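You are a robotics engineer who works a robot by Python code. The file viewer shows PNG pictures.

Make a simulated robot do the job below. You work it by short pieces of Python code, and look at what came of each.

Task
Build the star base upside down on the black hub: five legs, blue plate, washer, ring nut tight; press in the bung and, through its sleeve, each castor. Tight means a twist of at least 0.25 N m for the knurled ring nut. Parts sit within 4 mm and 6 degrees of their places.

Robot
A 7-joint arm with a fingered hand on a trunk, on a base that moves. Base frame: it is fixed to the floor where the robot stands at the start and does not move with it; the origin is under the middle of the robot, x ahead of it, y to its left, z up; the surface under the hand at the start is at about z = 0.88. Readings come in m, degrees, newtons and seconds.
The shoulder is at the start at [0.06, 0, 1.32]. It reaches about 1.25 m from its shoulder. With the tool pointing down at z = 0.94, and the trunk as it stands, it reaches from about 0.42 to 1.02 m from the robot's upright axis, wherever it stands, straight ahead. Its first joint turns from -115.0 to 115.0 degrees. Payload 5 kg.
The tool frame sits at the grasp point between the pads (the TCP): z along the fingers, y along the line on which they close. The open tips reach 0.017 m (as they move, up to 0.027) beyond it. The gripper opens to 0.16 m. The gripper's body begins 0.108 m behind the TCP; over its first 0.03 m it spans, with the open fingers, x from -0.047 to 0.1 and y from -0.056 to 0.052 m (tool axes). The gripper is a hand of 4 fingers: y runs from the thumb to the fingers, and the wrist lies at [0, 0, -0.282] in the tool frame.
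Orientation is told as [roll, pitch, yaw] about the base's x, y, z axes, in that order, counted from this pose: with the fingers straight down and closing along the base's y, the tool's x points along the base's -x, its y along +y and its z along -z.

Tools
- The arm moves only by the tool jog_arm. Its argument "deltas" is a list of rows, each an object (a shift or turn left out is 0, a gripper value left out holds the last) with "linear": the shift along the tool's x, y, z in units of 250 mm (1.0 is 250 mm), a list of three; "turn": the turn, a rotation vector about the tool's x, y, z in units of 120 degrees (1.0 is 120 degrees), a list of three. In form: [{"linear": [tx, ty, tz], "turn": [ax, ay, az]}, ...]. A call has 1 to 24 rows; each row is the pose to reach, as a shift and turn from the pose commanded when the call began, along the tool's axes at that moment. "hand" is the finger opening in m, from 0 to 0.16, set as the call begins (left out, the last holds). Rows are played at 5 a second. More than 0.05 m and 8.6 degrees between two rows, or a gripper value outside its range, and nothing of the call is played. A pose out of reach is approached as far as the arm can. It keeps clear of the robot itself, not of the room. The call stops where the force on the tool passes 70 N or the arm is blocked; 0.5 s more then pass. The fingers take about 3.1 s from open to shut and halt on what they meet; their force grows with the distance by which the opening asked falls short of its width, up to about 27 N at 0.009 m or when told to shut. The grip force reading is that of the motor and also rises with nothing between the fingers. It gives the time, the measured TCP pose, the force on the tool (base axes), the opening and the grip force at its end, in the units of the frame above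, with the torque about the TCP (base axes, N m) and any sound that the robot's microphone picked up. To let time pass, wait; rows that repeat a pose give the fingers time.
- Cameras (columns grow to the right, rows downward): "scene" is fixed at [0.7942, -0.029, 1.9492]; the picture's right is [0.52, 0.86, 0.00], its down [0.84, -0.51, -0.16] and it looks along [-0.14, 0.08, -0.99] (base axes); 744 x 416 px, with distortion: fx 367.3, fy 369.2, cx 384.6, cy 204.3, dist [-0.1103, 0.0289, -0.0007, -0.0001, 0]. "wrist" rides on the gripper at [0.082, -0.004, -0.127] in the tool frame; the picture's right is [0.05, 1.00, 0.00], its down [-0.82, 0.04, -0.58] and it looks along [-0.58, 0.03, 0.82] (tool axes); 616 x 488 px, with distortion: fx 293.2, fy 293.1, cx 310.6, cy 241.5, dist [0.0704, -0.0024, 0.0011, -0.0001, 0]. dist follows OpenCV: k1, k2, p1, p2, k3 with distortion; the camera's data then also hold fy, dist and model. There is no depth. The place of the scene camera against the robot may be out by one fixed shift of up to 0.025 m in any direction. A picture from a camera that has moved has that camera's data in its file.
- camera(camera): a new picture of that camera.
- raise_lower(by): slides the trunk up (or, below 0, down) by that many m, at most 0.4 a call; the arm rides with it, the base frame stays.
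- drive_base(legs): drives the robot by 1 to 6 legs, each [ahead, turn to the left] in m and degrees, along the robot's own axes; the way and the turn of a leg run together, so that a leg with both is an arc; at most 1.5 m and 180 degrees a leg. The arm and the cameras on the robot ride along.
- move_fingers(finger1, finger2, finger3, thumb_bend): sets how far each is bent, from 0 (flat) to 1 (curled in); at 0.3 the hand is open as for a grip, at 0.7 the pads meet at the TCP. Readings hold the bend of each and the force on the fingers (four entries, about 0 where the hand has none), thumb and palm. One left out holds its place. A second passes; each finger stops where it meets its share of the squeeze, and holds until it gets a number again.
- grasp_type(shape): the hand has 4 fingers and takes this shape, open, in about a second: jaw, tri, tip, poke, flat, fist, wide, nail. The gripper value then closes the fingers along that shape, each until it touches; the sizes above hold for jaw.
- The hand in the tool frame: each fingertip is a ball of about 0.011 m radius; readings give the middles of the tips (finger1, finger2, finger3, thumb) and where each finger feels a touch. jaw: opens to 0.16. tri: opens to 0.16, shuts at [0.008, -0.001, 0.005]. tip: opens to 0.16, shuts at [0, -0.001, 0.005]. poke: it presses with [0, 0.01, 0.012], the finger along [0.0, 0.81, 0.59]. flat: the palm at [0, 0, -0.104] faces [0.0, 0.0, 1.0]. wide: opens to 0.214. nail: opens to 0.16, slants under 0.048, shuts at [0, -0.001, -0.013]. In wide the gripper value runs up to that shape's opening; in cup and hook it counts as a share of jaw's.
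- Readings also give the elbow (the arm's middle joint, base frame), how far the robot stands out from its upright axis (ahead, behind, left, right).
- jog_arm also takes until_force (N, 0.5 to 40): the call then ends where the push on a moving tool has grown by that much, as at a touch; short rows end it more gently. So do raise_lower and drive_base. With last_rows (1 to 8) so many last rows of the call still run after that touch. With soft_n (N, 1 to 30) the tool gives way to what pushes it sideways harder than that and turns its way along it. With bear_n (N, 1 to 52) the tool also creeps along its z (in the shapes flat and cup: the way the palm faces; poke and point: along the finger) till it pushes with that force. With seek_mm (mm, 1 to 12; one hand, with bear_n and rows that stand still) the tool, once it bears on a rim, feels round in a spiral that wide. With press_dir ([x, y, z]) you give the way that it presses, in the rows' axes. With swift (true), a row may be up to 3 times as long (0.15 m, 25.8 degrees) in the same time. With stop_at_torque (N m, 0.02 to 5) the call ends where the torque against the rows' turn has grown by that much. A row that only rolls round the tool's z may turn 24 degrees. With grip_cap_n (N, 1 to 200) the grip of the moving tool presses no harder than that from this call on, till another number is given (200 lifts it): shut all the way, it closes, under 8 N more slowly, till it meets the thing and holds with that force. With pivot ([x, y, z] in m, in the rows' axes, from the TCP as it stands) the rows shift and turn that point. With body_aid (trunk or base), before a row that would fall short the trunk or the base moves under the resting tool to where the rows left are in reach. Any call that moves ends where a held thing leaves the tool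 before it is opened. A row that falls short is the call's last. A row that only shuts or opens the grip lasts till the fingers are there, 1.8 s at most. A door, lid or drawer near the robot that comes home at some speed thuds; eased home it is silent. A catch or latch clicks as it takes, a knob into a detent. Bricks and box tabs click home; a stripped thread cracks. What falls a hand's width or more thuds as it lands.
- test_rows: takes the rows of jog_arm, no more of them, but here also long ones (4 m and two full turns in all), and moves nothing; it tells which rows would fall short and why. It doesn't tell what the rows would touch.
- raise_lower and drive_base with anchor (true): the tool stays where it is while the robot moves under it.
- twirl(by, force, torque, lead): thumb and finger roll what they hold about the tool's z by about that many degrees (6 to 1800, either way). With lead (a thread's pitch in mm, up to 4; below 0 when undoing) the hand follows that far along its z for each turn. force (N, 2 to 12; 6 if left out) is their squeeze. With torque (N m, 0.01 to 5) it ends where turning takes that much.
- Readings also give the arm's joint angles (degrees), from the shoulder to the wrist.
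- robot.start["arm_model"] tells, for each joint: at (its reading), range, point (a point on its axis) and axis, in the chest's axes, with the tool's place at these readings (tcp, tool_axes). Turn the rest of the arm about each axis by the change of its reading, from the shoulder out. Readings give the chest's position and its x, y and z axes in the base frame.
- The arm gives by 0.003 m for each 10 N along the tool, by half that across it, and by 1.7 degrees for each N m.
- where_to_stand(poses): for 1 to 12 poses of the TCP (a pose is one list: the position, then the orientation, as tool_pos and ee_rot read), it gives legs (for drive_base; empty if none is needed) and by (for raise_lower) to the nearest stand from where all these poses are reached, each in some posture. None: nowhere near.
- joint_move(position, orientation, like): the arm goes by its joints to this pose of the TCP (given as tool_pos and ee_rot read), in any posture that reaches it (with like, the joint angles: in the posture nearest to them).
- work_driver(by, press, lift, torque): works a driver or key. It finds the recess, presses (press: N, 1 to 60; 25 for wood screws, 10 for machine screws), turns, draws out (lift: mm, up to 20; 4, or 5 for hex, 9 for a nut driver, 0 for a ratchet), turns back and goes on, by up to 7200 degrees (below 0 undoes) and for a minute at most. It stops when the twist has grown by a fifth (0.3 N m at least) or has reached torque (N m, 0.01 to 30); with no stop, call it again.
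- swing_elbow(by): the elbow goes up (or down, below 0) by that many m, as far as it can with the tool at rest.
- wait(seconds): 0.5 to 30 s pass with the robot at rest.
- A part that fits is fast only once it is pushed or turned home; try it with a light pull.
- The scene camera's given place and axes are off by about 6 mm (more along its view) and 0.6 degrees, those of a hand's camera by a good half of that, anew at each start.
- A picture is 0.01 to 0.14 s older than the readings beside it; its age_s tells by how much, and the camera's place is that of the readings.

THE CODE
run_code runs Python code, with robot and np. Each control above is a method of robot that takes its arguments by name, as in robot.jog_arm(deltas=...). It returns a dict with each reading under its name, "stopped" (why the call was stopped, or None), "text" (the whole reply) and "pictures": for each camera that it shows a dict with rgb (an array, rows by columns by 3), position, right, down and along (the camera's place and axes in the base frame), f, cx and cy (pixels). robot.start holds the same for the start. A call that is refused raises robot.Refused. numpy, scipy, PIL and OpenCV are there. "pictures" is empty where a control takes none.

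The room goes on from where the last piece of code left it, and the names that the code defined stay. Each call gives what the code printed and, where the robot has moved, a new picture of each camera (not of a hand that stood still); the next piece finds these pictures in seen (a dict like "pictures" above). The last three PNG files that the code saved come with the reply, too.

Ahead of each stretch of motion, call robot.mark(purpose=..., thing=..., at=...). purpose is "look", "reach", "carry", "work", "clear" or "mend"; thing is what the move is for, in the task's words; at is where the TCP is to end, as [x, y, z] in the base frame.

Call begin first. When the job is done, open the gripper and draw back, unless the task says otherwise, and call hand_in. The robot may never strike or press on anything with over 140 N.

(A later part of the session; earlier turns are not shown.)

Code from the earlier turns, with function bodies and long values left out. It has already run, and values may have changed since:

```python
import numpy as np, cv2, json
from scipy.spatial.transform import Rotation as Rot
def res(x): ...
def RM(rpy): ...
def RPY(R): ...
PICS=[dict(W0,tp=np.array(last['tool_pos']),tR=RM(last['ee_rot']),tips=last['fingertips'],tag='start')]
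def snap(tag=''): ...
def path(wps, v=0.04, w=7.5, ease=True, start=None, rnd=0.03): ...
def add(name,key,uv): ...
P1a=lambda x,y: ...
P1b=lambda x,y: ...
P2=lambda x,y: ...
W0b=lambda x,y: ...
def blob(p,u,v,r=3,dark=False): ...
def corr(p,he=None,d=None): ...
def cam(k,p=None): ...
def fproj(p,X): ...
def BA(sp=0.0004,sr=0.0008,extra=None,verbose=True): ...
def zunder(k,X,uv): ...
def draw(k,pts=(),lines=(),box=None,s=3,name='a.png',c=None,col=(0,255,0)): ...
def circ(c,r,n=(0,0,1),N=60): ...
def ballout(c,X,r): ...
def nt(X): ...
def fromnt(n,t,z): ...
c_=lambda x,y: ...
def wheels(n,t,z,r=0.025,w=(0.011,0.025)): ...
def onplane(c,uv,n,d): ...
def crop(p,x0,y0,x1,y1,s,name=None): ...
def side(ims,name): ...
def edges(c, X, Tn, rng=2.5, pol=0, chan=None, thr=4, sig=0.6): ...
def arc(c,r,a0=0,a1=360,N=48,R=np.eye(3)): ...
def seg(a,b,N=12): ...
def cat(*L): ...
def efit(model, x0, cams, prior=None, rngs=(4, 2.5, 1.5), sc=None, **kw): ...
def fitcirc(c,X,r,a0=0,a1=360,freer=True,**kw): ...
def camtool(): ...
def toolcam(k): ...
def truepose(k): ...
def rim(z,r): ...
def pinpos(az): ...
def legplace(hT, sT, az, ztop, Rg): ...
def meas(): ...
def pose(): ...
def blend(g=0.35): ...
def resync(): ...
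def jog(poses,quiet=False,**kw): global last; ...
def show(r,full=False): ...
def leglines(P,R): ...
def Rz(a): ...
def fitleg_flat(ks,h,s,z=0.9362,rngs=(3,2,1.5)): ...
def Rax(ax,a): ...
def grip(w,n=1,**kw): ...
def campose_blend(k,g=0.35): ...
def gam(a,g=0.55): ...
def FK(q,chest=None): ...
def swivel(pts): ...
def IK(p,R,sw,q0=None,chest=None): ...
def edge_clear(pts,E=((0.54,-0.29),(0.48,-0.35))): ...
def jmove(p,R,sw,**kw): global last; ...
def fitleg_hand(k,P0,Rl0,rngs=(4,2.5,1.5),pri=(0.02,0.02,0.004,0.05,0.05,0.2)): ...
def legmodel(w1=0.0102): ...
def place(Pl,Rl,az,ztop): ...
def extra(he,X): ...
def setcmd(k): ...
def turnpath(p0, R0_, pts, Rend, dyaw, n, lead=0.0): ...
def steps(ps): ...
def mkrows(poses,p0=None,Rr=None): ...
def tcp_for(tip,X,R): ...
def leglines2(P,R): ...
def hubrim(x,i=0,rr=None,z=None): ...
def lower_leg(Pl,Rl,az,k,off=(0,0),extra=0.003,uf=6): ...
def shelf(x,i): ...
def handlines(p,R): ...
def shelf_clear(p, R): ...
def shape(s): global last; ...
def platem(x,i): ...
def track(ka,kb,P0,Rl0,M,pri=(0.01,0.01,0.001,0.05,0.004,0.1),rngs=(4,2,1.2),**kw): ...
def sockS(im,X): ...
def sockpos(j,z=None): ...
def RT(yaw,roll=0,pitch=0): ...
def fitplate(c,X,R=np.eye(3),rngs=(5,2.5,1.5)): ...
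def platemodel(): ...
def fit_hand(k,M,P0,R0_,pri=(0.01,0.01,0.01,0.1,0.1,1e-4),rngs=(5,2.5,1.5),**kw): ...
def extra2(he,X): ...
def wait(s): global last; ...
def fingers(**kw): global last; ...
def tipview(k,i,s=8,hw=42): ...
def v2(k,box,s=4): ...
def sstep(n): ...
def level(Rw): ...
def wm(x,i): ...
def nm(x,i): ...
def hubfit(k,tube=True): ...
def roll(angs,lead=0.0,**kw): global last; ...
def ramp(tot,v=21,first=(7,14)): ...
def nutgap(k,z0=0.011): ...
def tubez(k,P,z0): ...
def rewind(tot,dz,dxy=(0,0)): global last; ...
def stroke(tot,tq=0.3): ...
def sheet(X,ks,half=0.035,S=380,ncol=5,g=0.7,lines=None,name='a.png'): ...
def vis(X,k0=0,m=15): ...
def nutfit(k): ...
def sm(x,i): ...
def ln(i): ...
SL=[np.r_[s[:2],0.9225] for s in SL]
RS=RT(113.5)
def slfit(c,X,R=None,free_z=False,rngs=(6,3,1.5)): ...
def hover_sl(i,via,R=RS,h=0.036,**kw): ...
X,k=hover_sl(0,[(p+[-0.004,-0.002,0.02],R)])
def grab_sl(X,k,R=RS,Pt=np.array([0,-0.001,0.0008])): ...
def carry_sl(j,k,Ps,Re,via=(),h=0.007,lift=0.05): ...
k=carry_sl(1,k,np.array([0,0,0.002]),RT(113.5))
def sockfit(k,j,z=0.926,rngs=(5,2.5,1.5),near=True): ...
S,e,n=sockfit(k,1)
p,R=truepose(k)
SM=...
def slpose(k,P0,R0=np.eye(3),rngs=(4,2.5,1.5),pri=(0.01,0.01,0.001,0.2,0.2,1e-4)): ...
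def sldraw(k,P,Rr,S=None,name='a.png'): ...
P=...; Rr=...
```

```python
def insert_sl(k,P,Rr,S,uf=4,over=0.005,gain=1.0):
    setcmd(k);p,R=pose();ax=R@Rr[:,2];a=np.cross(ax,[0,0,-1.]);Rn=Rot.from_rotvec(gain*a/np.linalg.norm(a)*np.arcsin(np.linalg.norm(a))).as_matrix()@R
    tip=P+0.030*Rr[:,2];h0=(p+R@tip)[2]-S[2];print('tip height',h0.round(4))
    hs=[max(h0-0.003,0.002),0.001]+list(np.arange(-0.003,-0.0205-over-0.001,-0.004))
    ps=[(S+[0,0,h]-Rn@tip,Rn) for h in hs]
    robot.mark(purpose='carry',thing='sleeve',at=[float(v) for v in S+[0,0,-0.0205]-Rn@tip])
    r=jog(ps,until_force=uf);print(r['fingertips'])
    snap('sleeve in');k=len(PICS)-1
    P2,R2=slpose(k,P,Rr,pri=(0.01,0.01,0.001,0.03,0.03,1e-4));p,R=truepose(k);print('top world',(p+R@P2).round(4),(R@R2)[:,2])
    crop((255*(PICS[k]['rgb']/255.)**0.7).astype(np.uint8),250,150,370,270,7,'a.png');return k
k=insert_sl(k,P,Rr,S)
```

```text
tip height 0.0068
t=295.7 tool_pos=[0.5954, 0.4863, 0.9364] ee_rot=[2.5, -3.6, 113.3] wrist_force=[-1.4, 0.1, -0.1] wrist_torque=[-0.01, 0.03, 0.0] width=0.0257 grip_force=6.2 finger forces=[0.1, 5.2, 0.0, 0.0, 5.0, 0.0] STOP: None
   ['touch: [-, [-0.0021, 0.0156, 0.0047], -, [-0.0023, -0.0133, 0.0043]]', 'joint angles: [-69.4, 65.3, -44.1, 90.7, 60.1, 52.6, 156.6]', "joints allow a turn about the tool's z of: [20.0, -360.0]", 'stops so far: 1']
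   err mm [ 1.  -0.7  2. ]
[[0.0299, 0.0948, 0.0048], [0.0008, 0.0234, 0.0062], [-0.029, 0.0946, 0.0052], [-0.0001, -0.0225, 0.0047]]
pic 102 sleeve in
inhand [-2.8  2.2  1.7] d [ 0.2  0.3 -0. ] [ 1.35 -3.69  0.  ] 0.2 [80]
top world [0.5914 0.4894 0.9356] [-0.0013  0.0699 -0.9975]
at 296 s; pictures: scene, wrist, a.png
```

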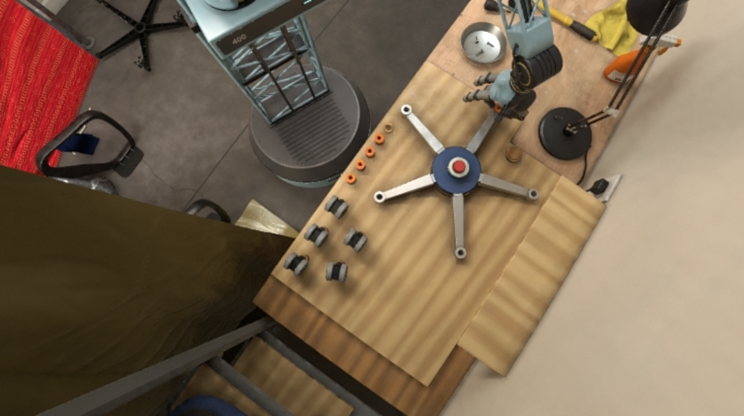

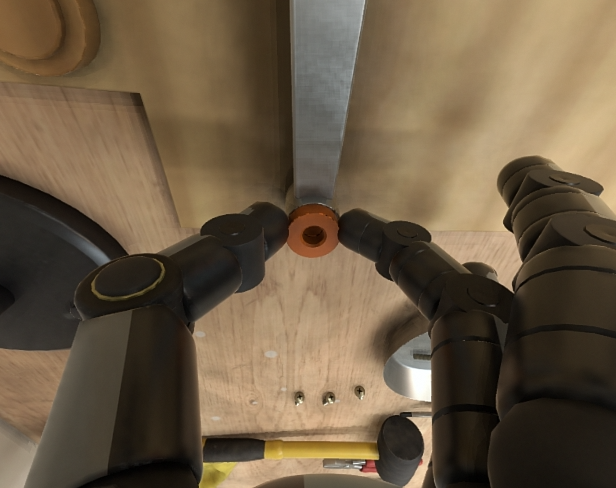

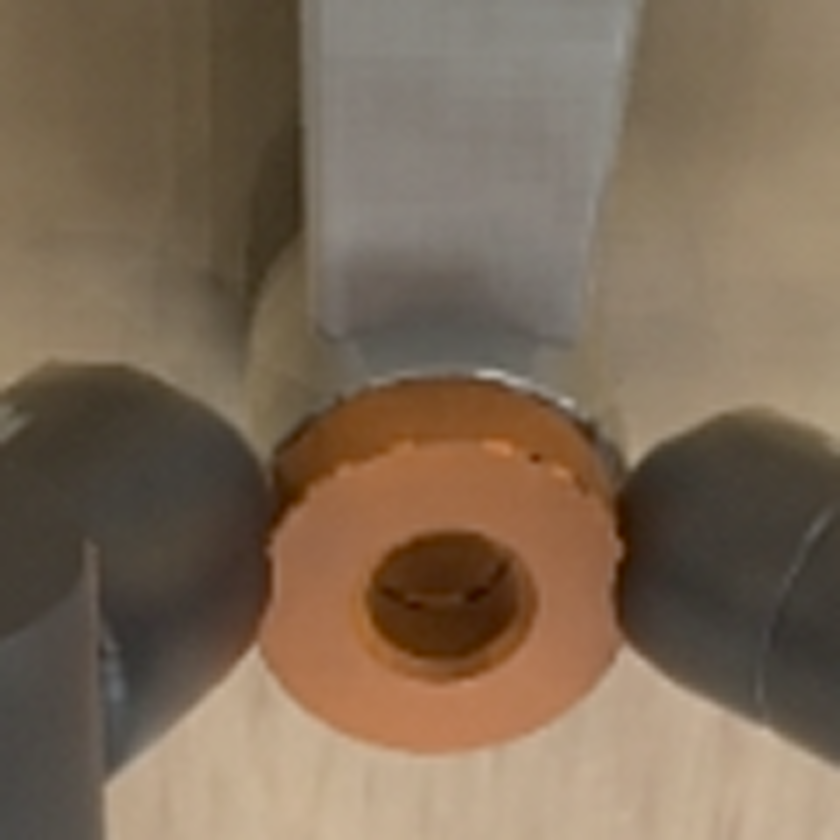

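```python
p,R=pose()
r=jog([(p-[0,0,z],R) for z in (0.0015,0.003,0.003,0.003)]);print(r['fingertips'])
snap('sleeve seated');k=len(PICS)-1
P2,R2=slpose(k,P,Rr,pri=(0.01,0.01,0.001,0.03,0.03,1e-4));p,R=truepose(k);print('top world',(p+R@P2).round(4),(R@R2)[:,2])
crop((255*(PICS[k]['rgb']/255.)**0.7).astype(np.uint8),250,150,370,270,7,'a.png');
```

```text
t=296.9 tool_pos=[0.5953, 0.4858, 0.9347] ee_rot=[2.5, -3.6, 113.3] wrist_force=[0.9, -0.3, 3.1] wrist_torque=[0.0, 0.05, 0.01] width=0.0245 grip_force=14.3 finger forces=[0.0, 10.8, 0.1, 0.0, 10.8, 0.1] STOP: None
   ['mean force: [-0.22, -0.71, 3.12]', 'touch: [-, [-0.0036, 0.0144, 0.0053], -, [-0.004, -0.0126, 0.0056]]', 'joint angles: [-69.3, 65.4, -44.0, 90.6, 60.2, 52.5, 156.6]', "joints allow a turn about the tool's z of: [20.0, -360.0]", 'stops so far: 1']
   err mm [ 0.6 -1.   2.6]
[[0.0299, 0.0948, 0.0048], [0.0, 0.0218, 0.0045], [-0.029, 0.0946, 0.0052], [0.0003, -0.022, 0.0036]]
pic 103 sleeve seated
inhand [-2.7  2.1 -0.7] d [ 0.3  0.3 -2.4] [ 0.14  0.54 -0.  ] 0.16 [73]
top world [0.5916 0.4894 0.9359] [ 0.0101 -0.0051 -1.    ]
at 297 s; pictures: scene, wrist, a.png
```

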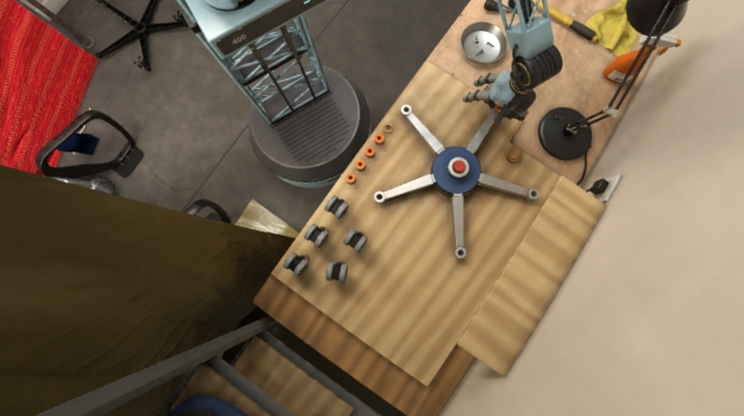

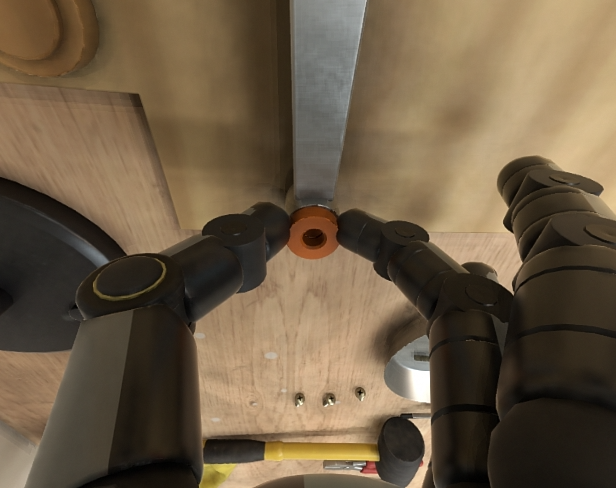

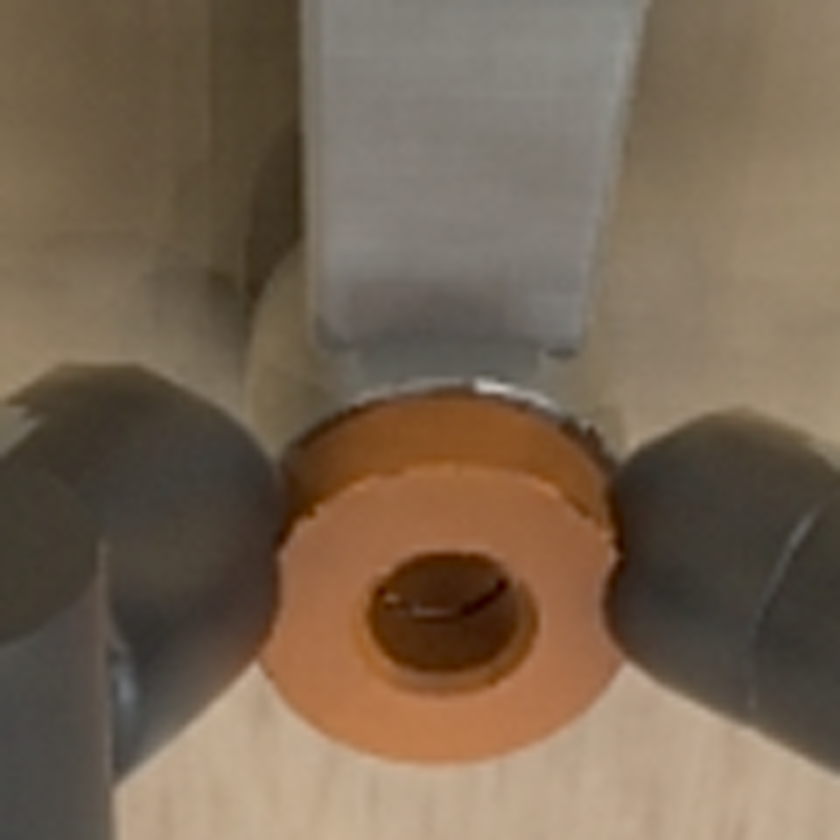

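```python
SK={1:np.array([0.5915,0.4893,0.926])}
def leave(k,dz=0.035):
    setcmd(k);p,R=pose();return p,R
def hover_sl(i,via,R=RS,h=0.034,first=True,**kw):
    p0,R0=pose();pe=SL[i]+R@np.array([0,0,-0.001-h])
    ps=([(p0,R0)] if first else [])+path(via+[(pe+[0,0,0.016],R),(pe,R)],v=0.04,w=7.5,rnd=0.02)
    robot.mark(purpose='reach',thing='sleeve',at=[float(a) for a in SL[i]+[0,0,0.001]])
    r=jog(ps,hand=0.044,**kw)
    snap('over sleeve %d'%i);k=len(PICS)-1
    X,e,n=slfit(cam(k),SL[i]);p,Rr=truepose(k);print('sleeve',X.round(4),e,n,'d mm',((X-SL[i])*1000).round(1),'tool',(Rr.T@(X-p)).round(4), 'freez',slfit(cam(k),X,free_z=True)[0]-X)
    u=fproj(cam(k),X[None])[0].round().astype(int);draw(k,lines=[arc(X,0.0139)[0],arc(X,0.0068)[0]],box=(u[0]-70,u[1]-50,u[0]+70,u[1]+50),s=5,name='b.png')
    return X,k,r
p,R=leave(k)
X,k,r=hover_sl(1,[(p+[0,0,0.036],R)])
if not r['stopped'] and np.linalg.norm(X-SL[1])<0.005:
    Ps,k=grab_sl(X,k,Pt=np.array([0.0004,0.0008,0.0008]))
```

```text
t=301.0 tool_pos=[0.4867, 0.1389, 0.957] ee_rot=[0.0, 0.3, 113.7] wrist_force=[0.3, 0.0, -0.2] wrist_torque=[0.0, 0.0, 0.01] width=0.0444 grip_force=0.0 finger forces=[0.0, 0.0, 0.0, 0.0, 0.0, 0.1] STOP: None
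   ['joint angles: [-54.4, 47.6, -40.9, 134.1, 78.8, 29.2, 103.1]', "joints allow a turn about the tool's z of: [70.0, -360.0]", 'stops so far: 1']
   err mm [ 2.5 -2.2 -0.5]
pic 104 over sleeve 1
sleeve [0.4848 0.1385 0.9225] 0.28 [54] d mm [ 0.6 -2.7 -0. ] tool [-0.0019  0.0015  0.0342] freez [-0.0005  0.001  -0.0022]
t=303.6 tool_pos=[0.4852, 0.1423, 0.922] ee_rot=[-0.2, -0.4, 113.3] wrist_force=[0.4, -0.3, 0.0] wrist_torque=[-0.03, 0.01, -0.04] width=0.0237 grip_force=14.2 finger forces=[0.1, 12.6, 0.0, 0.0, 12.2, 0.0] STOP: None
   ['mean force: [-0.06, 0.04, 0.09]', 'touch: [-, [0.0011, 0.0139, 0.0062], -, [0.0001, -0.0137, 0.0037]]', 'joint angles: [-51.8, 51.3, -37.4, 133.1, 86.4, 28.7, 97.1]', "joints allow a turn about the tool's z of: [70.0, -360.0]", 'stops so far: 1']
   err mm [-0.3  0.2  0.2]
   tips [[0.0296, 0.1151, -0.0063], [-0.0006, 0.0204, 0.0057], [-0.0296, 0.114, -0.0067], [-0.0003, -0.024, 0.0044]]
pic 105 sleeve gripped
in hand [0.1 0.6 0.9] 0.2 [50]
at 304 s; pictures: scene, wrist, b.png, a.png
```

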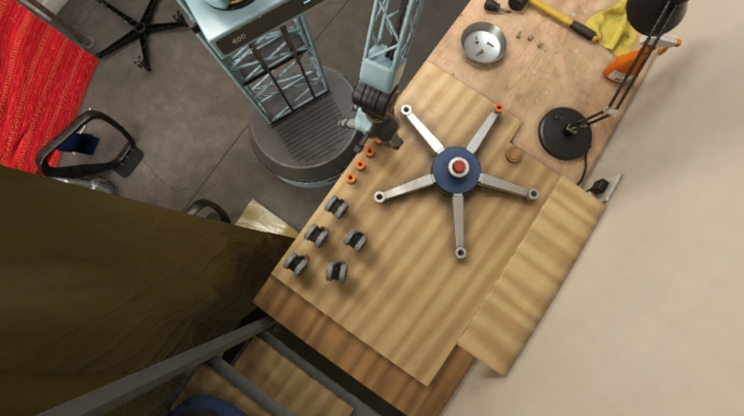

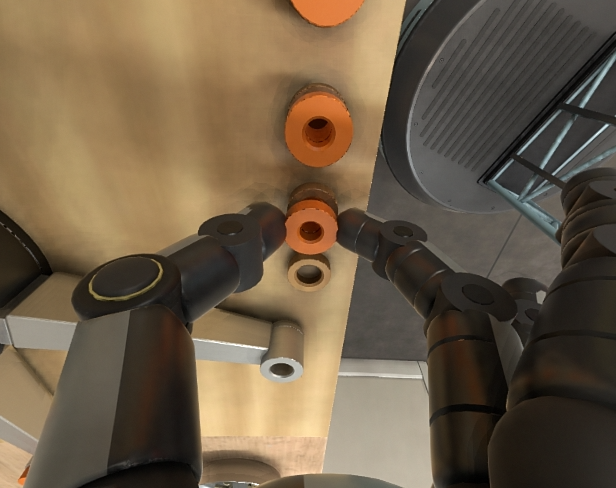

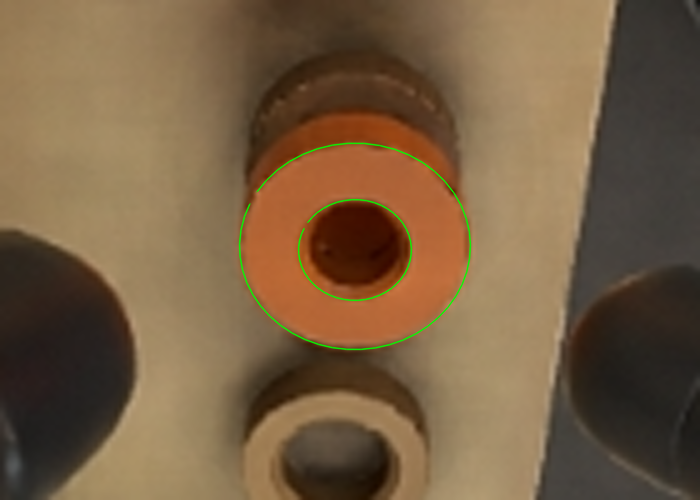

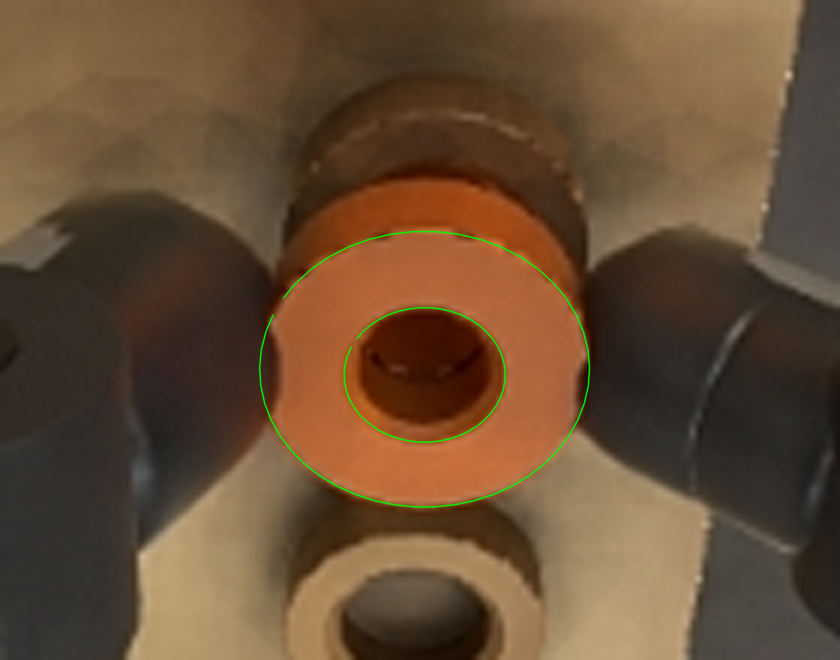

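```python
def look_sl(k,j,Ps,R0=np.eye(3)):
    S,e,n=sockfit(k,j);p,R=truepose(k);print('socket',S.round(4),e,n,'d',((S-sockpos(j))*1000).round(1),'tool',(R.T@(S-p)).round(4))
    P,Rr=slpose(k,Ps,R0);P,Rr=slpose(k,P,Rr,rngs=(2,1.5));print('axis',Rr[:,2],'tip',P+0.03*Rr[:,2]);sldraw(k,P,Rr,S);return P,Rr,S
k=carry_sl(2,k,Ps,RT(165))
P,Rr,S=look_sl(k,2,Ps)
```

```text
[(-0.0, -0.0, 0.015), (-0.0, 0.0, 0.043), (-0.003, 0.01, 0.05)] 11
t=306.3 tool_pos=[0.453, 0.2553, 0.9624] ee_rot=[0.5, 0.3, 165.1] wrist_force=[-0.3, -0.8, 0.0] wrist_torque=[0.01, 0.0, 0.01] width=0.0237 grip_force=13.7 finger forces=[0.0, 12.4, 0.1, 0.0, 12.5, 0.0] STOP: None
   ['touch: [-, [0.0005, 0.0138, 0.0057], -, [0.0001, -0.0146, 0.0041]]', 'joint angles: [-62.8, 44.0, -33.6, 131.4, 67.0, 24.2, 77.1]', "joints allow a turn about the tool's z of: [100.0, -360.0]", 'stops so far: 1']
   err mm [ 0.7  1.5 -1.5]
[[0.0299, 0.0948, 0.0038], [-0.0006, 0.0204, 0.0057], [-0.0302, 0.0945, 0.0052], [-0.0003, -0.024, 0.0044]]
pic 106 sleeve over socket 2
socket [0.4516 0.2517 0.926 ] 0.35 [63] d [-0.6 -1.5  0.2] tool [0.0018 0.0021 0.0369]
inhand [0.1 0.4 0.6] d [ 0.  -0.2 -0.3] [-0.06  2.21  0.  ] 0.24 [91]
inhand [0.1 0.4 0.6] d [ 0.1  0.  -0.1] [0.05 0.01 0.  ] 0.24 [91]
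axis [0.0387 0.0002 0.9992] tip [0.0013 0.0004 0.0305]
at 306 s; pictures: scene, wrist, a.png
```

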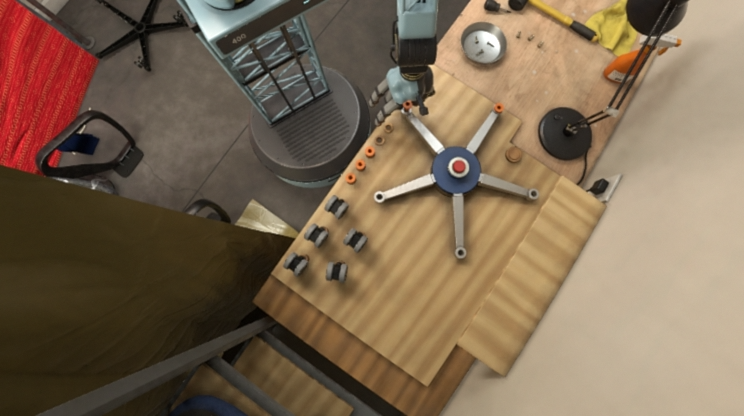

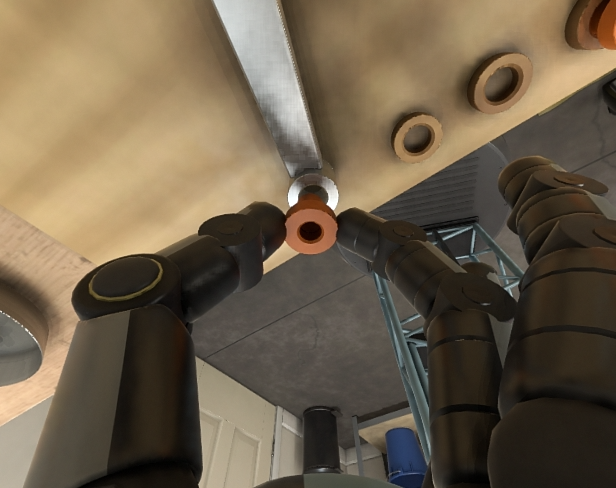

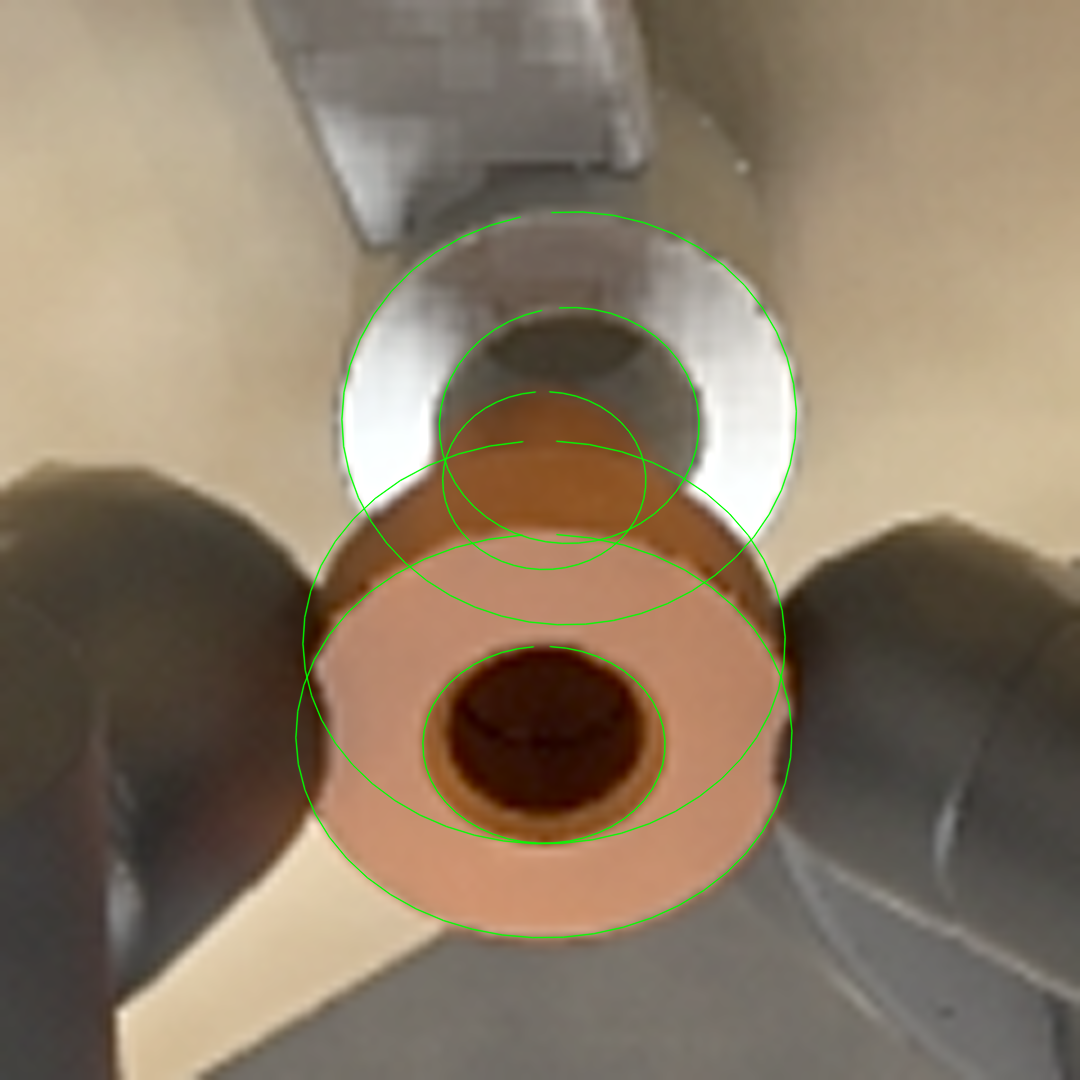

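```python
def insert_sl(k,P,Rr,S,uf=3.5,depth=0.0255):
    setcmd(k);p,R=pose();ax=R@Rr[:,2];a=np.cross(ax,[0,0,-1.]);Rn=Rot.from_rotvec(a/np.linalg.norm(a)*np.arcsin(np.linalg.norm(a))).as_matrix()@R
    tip=P+0.030*Rr[:,2];h0=(p+R@tip)[2]-S[2];print('tip height',h0.round(4))
    hs=[max(h0-0.003,0.002),0.001]+list(np.linspace(-0.003,-depth,6))
    ps=[(S+[0,0,h]-Rn@tip,Rn) for h in hs]
    robot.mark(purpose='carry',thing='sleeve',at=[float(v) for v in S+[0,0,-0.0205]-Rn@tip])
    r=jog(ps,until_force=uf);print(r['fingertips'])
    snap('sleeve in');k=len(PICS)-1
    p,R=truepose(k);P2,e,n=slfit(toolcam(k),P,R.T,free_z=True,rngs=(4,2.5,1.5));print('top world',(p+R@P2).round(4),'in hand',P2.round(4))
    crop((255*(PICS[k]['rgb']/255.)**0.7).astype(np.uint8),250,150,370,270,7,'a.png');return k,p+R@P2
unb=lambda Rr:Rr@Rax([0,1,0],-1.3)
k,T=insert_sl(k,P,unb(Rr),S)
```

```text
tip height 0.0063
t=308.6 tool_pos=[0.4542, 0.2526, 0.9344] ee_rot=[-0.4, -0.7, 165.0] wrist_force=[0.3, -0.1, 1.1] wrist_torque=[0.02, -0.01, 0.0] width=0.0237 grip_force=14.1 finger forces=[0.1, 12.9, 0.1, 0.1, 12.8, 0.0] STOP: stopped in row 8: the force on the tool changed by as much as was asked; the commanded pose now lies on the row's line, as far along as the tool got
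   ['touch: [-, [0.001, 0.0139, 0.0053], -, [0.0, -0.0133, 0.0036]]', 'joint angles: [-57.7, 46.2, -28.7, 130.6, 72.1, 22.2, 71.1]', "joints allow a turn about the tool's z of: [100.0, -360.0]", 'stops so far: 1', "stopped in row 8: the force on the tool changed by as much as was asked; the commanded pose now lies on the row's line, as far along as the tool got"]
   err mm [2.6 0.5 3.3]
[[0.0299, 0.0948, 0.0038], [-0.0006, 0.0204, 0.0057], [-0.0302, 0.0945, 0.0052], [-0.0003, -0.024, 0.0044]]
pic 107 sleeve in
top world [0.452  0.2529 0.933 ] in hand [-0.0001  0.0007  0.0007]
at 309 s; pictures: scene, wrist, a.png
```

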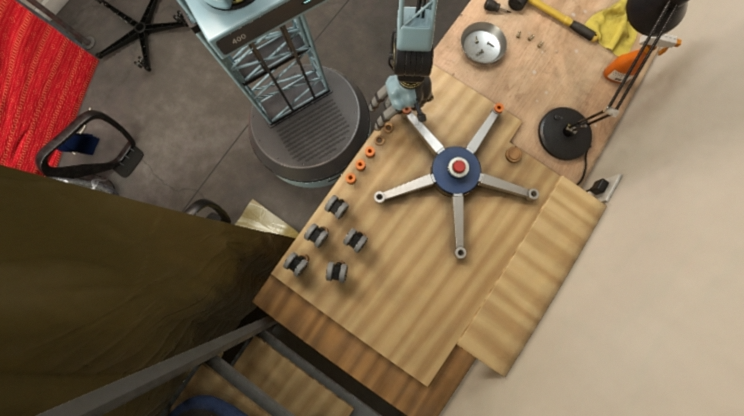

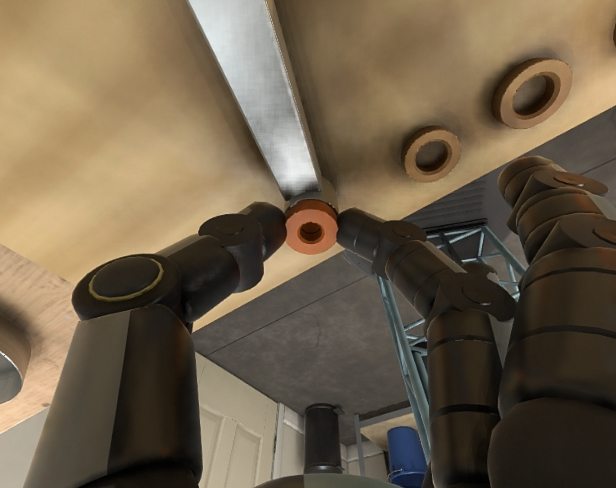

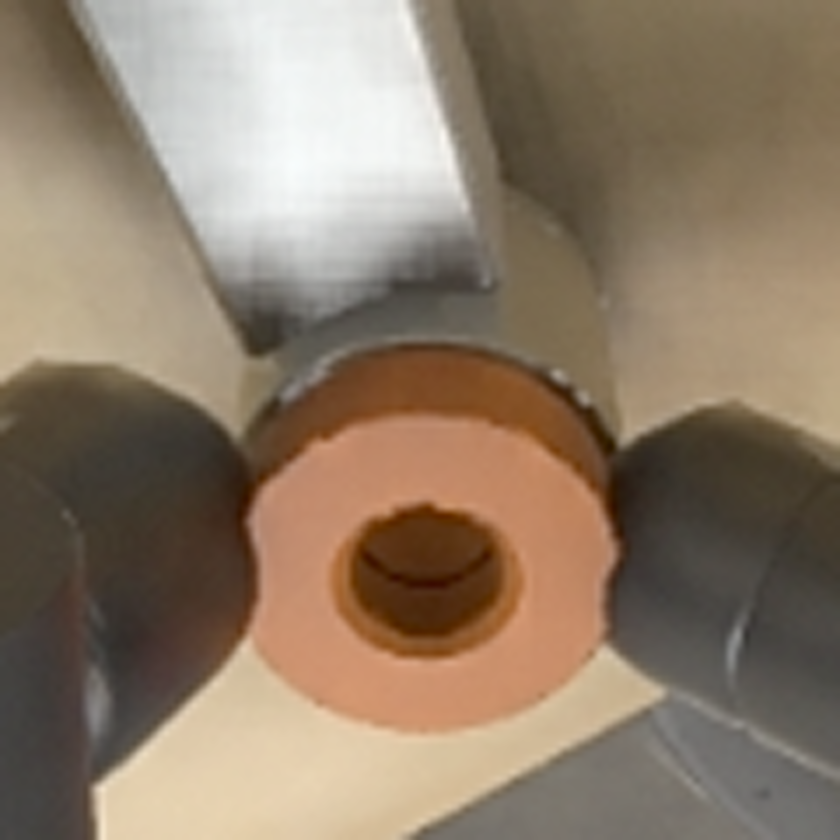

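```python
SK[2]=np.r_[T[:2],0.926]
S4=sockpos(4)
for yaw in (113.5,125,135,150):
    print(yaw,[round(shelf_clear(S4+[0,0,dz],RT(yaw)),3) for dz in (0.01,0.04,0.055,0.09)])
p,R=leave(k)
X,k,r=hover_sl(4,[(p+[0,0,0.036],R)])
if not r['stopped'] and np.linalg.norm(X-SL[4])<0.005:
    Ps,k=grab_sl(X,k,Pt=np.array([0.0004,0.0008,0.0008]))
```

```text
113.5 [0.022, 0.022, 0.02, 0.001]
125 [0.013, 0.013, 0.013, -0.001]
135 [0.008, 0.008, 0.008, -0.0]
150 [0.003, 0.003, 0.003, 0.006]
t=312.3 tool_pos=[0.5419, 0.0087, 0.9595] ee_rot=[0.3, -0.3, 113.4] wrist_force=[0.0, 0.5, 0.6] wrist_torque=[-0.03, 0.0, 0.01] width=0.0442 grip_force=0.1 finger forces=[0.0, 0.1, 0.0, 0.1, 0.1, 0.0] STOP: None
   ['joint angles: [-39.0, 50.3, -44.4, 129.1, 73.9, 34.3, 92.6]', "joints allow a turn about the tool's z of: [80.0, -360.0]", 'stops so far: 1']
   err mm [ 0.2 -1.4  2. ]
pic 108 over sleeve 4
sleeve [0.5421 0.0077 0.9225] 0.27 [55] d mm [ 0.4 -2.3 -0. ] tool [0.0019 0.0011 0.0361] freez [-0.0005  0.0008 -0.0018]
t=315.4 tool_pos=[0.5433, 0.0079, 0.9236] ee_rot=[0.0, 0.2, 113.9] wrist_force=[0.2, -1.1, -0.6] wrist_torque=[-0.01, 0.0, 0.0] width=0.0234 grip_force=6.4 finger forces=[0.0, 4.6, 0.0, 0.0, 4.7, 0.0] STOP: None
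   ['mean force: [-0.13, -0.36, 0.16]', 'touch: [-, [-0.0021, 0.013, 0.0066], -, [-0.0011, -0.0154, 0.0046]]', 'joint angles: [-36.1, 53.1, -39.9, 128.5, 80.5, 31.0, 86.7]', "joints allow a turn about the tool's z of: [80.0, -360.0]", 'stops so far: 1']
   err mm [ 0.3 -0.4  0.3]
   tips [[0.0305, 0.1064, -0.0011], [0.0, 0.0202, 0.0064], [-0.0294, 0.1061, -0.0011], [-0.0003, -0.025, 0.0031]]
t=316.0 tool_pos=[0.5433, 0.0079, 0.9237] ee_rot=[0.0, 0.2, 113.9] wrist_force=[0.3, 1.0, 0.1] wrist_torque=[0.02, 0.0, -0.03] width=0.0233 grip_force=5.8 finger forces=[0.1, 4.5, 0.0, 0.1, 4.5, 0.0] STOP: None
   ['mean force: [-0.5, -0.05, 0.36]', 'touch: [-, [-0.0022, 0.0125, 0.0059], -, [-0.0007, -0.0152, 0.004]]', 'joint angles: [-36.1, 53.1, -39.9, 128.5, 80.5, 31.0, 86.7]', 'stops so far: 1']
   tips [[0.0302, 0.0952, 0.0031], [0.0, 0.0202, 0.0064], [-0.03, 0.0951, 0.0038], [-0.0003, -0.025, 0.0031]]
pic 109 sleeve gripped
in hand [-3.8  0.4  4.9] 0.19 [48]
at 316 s; pictures: scene, wrist, b.png, a.png
```

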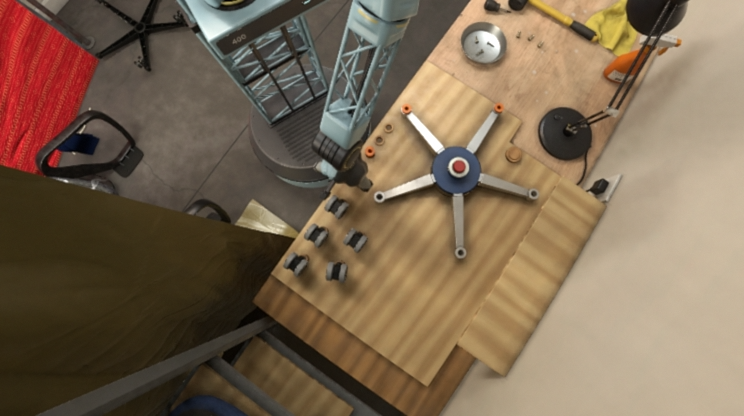

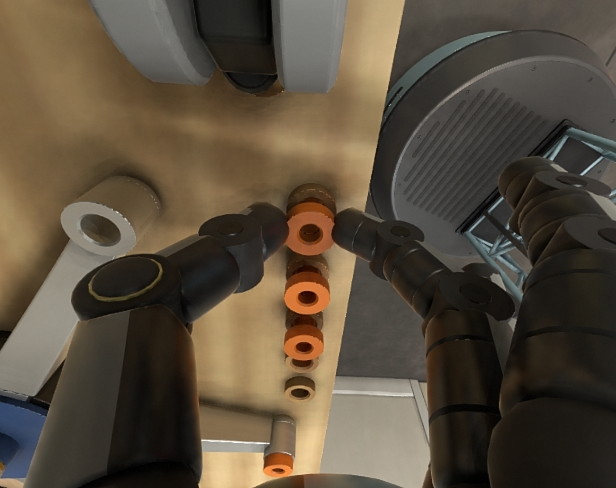

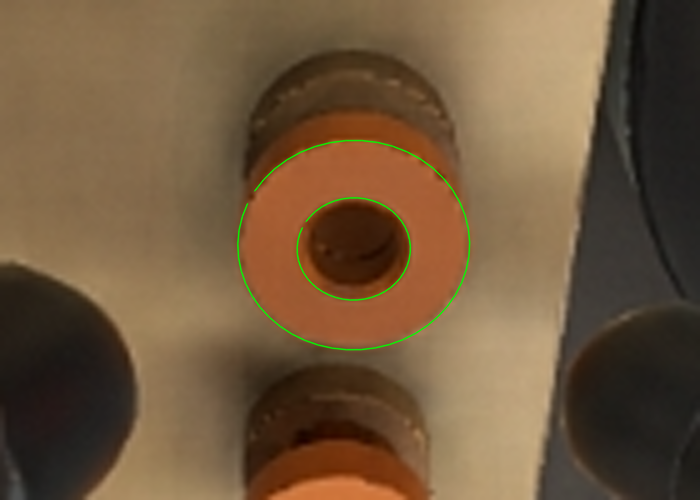

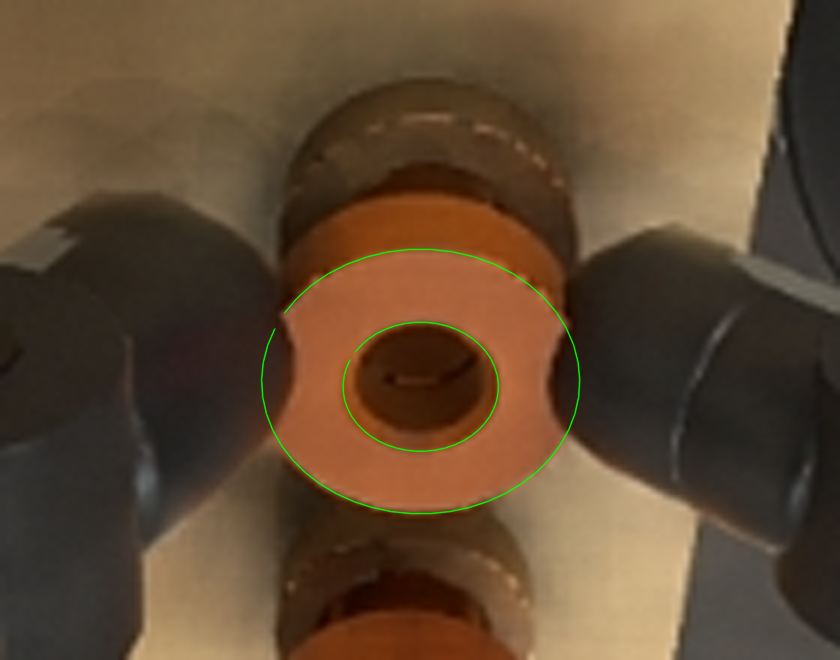

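```python
Ps=np.array([-0.0025,0.0004,0.003])
k=carry_sl(4,k,np.array([0,0.0004,0.003]),RT(117))
P,Rr,S=look_sl(k,4,Ps,Rax([0,1,0],4))
```

```text
[(0.0, -0.0, 0.015), (0.001, 0.0, 0.043), (0.026, 0.011, 0.05)] 14
t=319.3 tool_pos=[0.8853, 0.157, 0.9657] ee_rot=[0.4, -0.1, 116.6] wrist_force=[-0.2, -0.6, 0.0] wrist_torque=[0.02, -0.02, 0.04] width=0.022 grip_force=6.0 finger forces=[0.1, 6.1, 0.1, 0.0, 6.6, 0.1] STOP: None
   ['touch: [-, [-0.0017, 0.0137, 0.0064], -, [-0.001, -0.0136, 0.0041]]', 'joint angles: [-34.8, 73.1, -49.2, 67.8, 54.8, 62.4, 135.8]', "joints allow a turn about the tool's z of: [40.0, -360.0]", 'stops so far: 1']
   err mm [ 1.8 -1.7 -0.3]
[[0.0299, 0.0942, 0.0054], [0.0, 0.0202, 0.0064], [-0.0303, 0.0939, 0.0054], [-0.0004, -0.0233, 0.0047]]
pic 110 sleeve over socket 4
socket [0.8834 0.1601 0.926 ] 0.25 [62] d [0.3 1.6 0.2] tool [-0.003  -0.0007  0.0405]
inhand [-2.7  0.2  2.7] d [-0.2 -0.2 -0.3] [ 1.45 -0.62 -0.  ] 0.18 [85]
inhand [-2.6  0.2  2.6] d [ 0.1 -0.  -0.1] [0.08 0.01 0.  ] 0.15 [85]
axis [ 0.0591 -0.0267  0.9979] tip [-0.0008 -0.0006  0.0325]
at 319 s; pictures: scene, wrist, a.png
```

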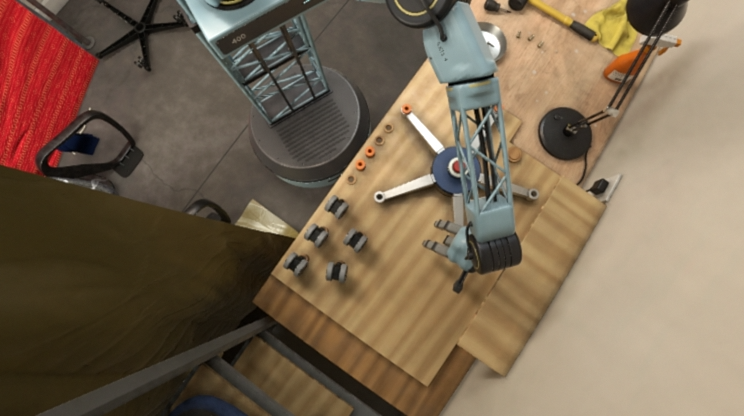

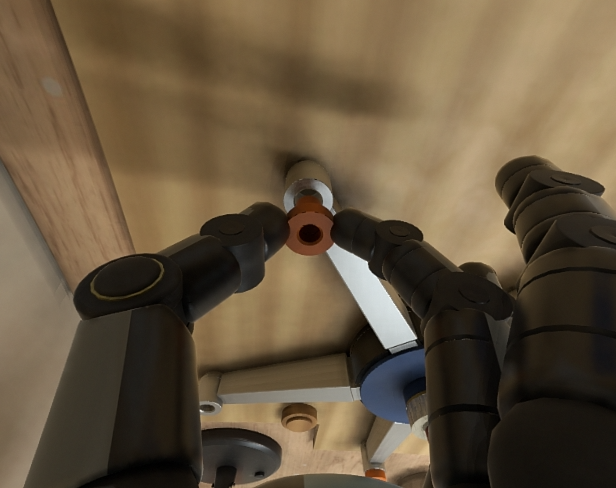

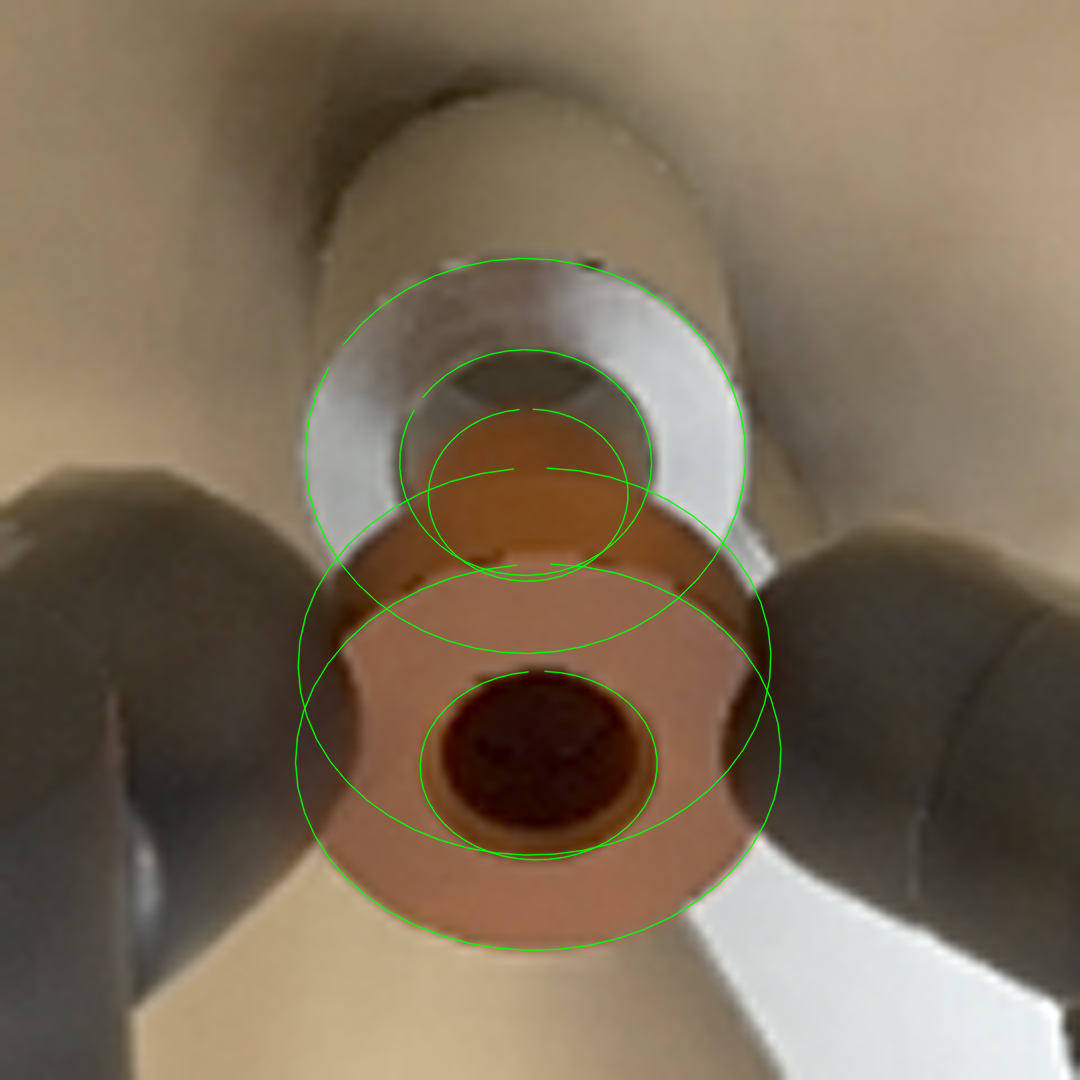

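```python
k,T=insert_sl(k,P,unb(Rr)@Rax([1,0,0],-0.5),S)
```

```text
tip height 0.008
t=321.4 tool_pos=[0.8851, 0.1575, 0.9392] ee_rot=[0.7, -1.9, 116.7] wrist_force=[-0.2, -0.7, 0.5] wrist_torque=[-0.01, -0.03, -0.01] width=0.0175 grip_force=7.8 finger forces=[0.1, 7.2, 0.1, 0.0, 6.1, 0.1] STOP: stopped in row 8: the force on the tool changed by as much as was asked; the commanded pose now lies on the row's line, as far along as the tool got
   ['touch: [-, [-0.0013, 0.0116, 0.0068], -, [-0.0034, -0.0138, 0.0045]]', 'joint angles: [-33.4, 75.2, -48.2, 66.1, 56.7, 62.8, 134.7]', "joints allow a turn about the tool's z of: [40.0, -360.0]", 'stops so far: 1', "stopped in row 8: the force on the tool changed by as much as was asked; the commanded pose now lies on the row's line, as far along as the tool got"]
   err mm [ 0.2 -0.3  6.2]
[[0.0299, 0.0942, 0.0054], [-0.0001, 0.0175, 0.0049], [-0.0303, 0.0939, 0.0054], [-0.0006, -0.0209, 0.003]]
pic 111 sleeve in
top world [0.8792 0.1673 0.9273] in hand [-0.0113  0.0013  0.0123]
at 321 s; pictures: scene, wrist, a.png
```

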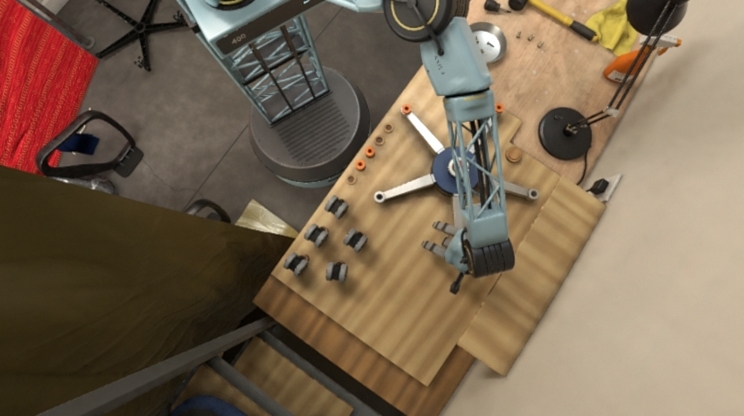

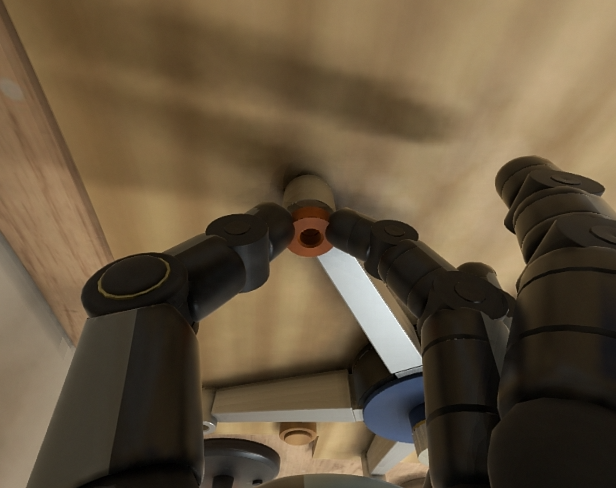

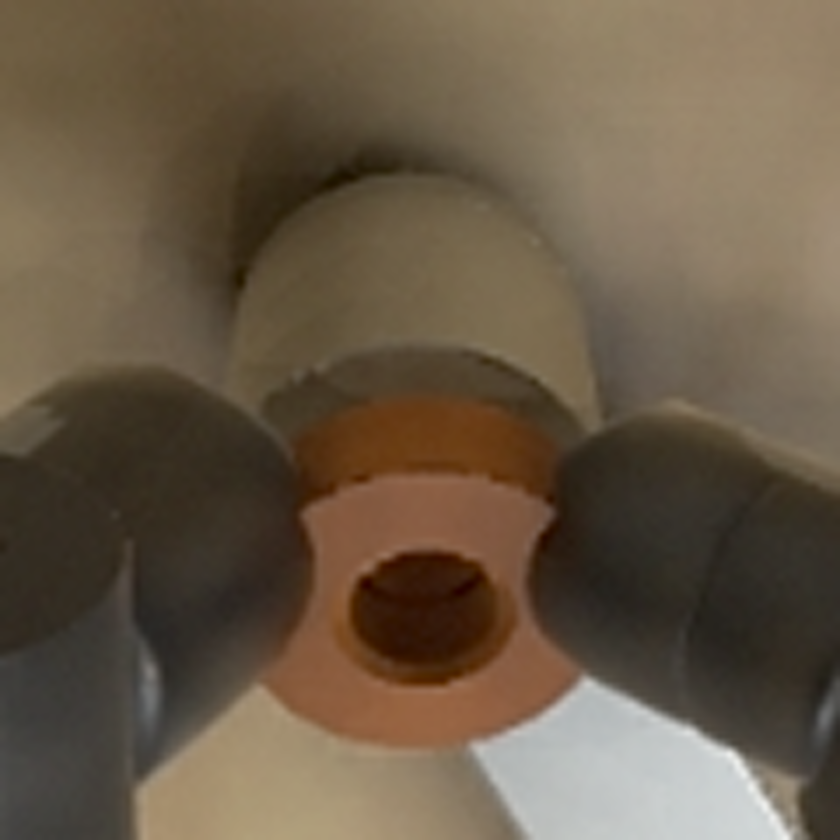

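```python
robot.mark(purpose='clear',thing='sleeve',at=[0.885,0.158,0.95])
p,R=pose();r=jog([(p,R),(p+[0,0,0.004],R),(p+[0,0,0.010],R)],hand=0.044)
snap('sleeve 4 released');k=len(PICS)-1
Xs,e,n=slfit(cam(k),np.r_[S[:2],0.9358]);print(Xs,e,n,sockfit(k,4,rngs=(3,2,1.5)))
draw(k,lines=[arc(Xs,0.0139)[0],arc(Xs-[0,0,0.0098],0.0152)[0]],box=(250,150,370,270),s=8,c=dict(cam(k),rgb=(255*(PICS[k]['rgb']/255.)**0.7).astype(np.uint8)));
```

```text
t=323.5 tool_pos=[0.884, 0.156, 0.9486] ee_rot=[0.6, -2.0, 116.9] wrist_force=[0.2, -0.1, -0.1] wrist_torque=[-0.02, 0.02, 0.04] width=0.0436 grip_force=0.1 finger forces=[0.0, 0.0, 0.1, 0.0, 0.0, 0.0] STOP: None
   ['joint angles: [-33.6, 74.3, -48.4, 66.7, 56.3, 63.1, 134.7]', "joints allow a turn about the tool's z of: [40.0, -360.0]", 'stops so far: 1']
   err mm [-1.1 -1.5 -0.6]
pic 112 sleeve 4 released
[0.8838 0.1601 0.9358] 0.27 [57] (array([0.8844, 0.16  , 0.926 ]), 0.37, [47])
at 324 s; pictures: scene, wrist, a.png
```

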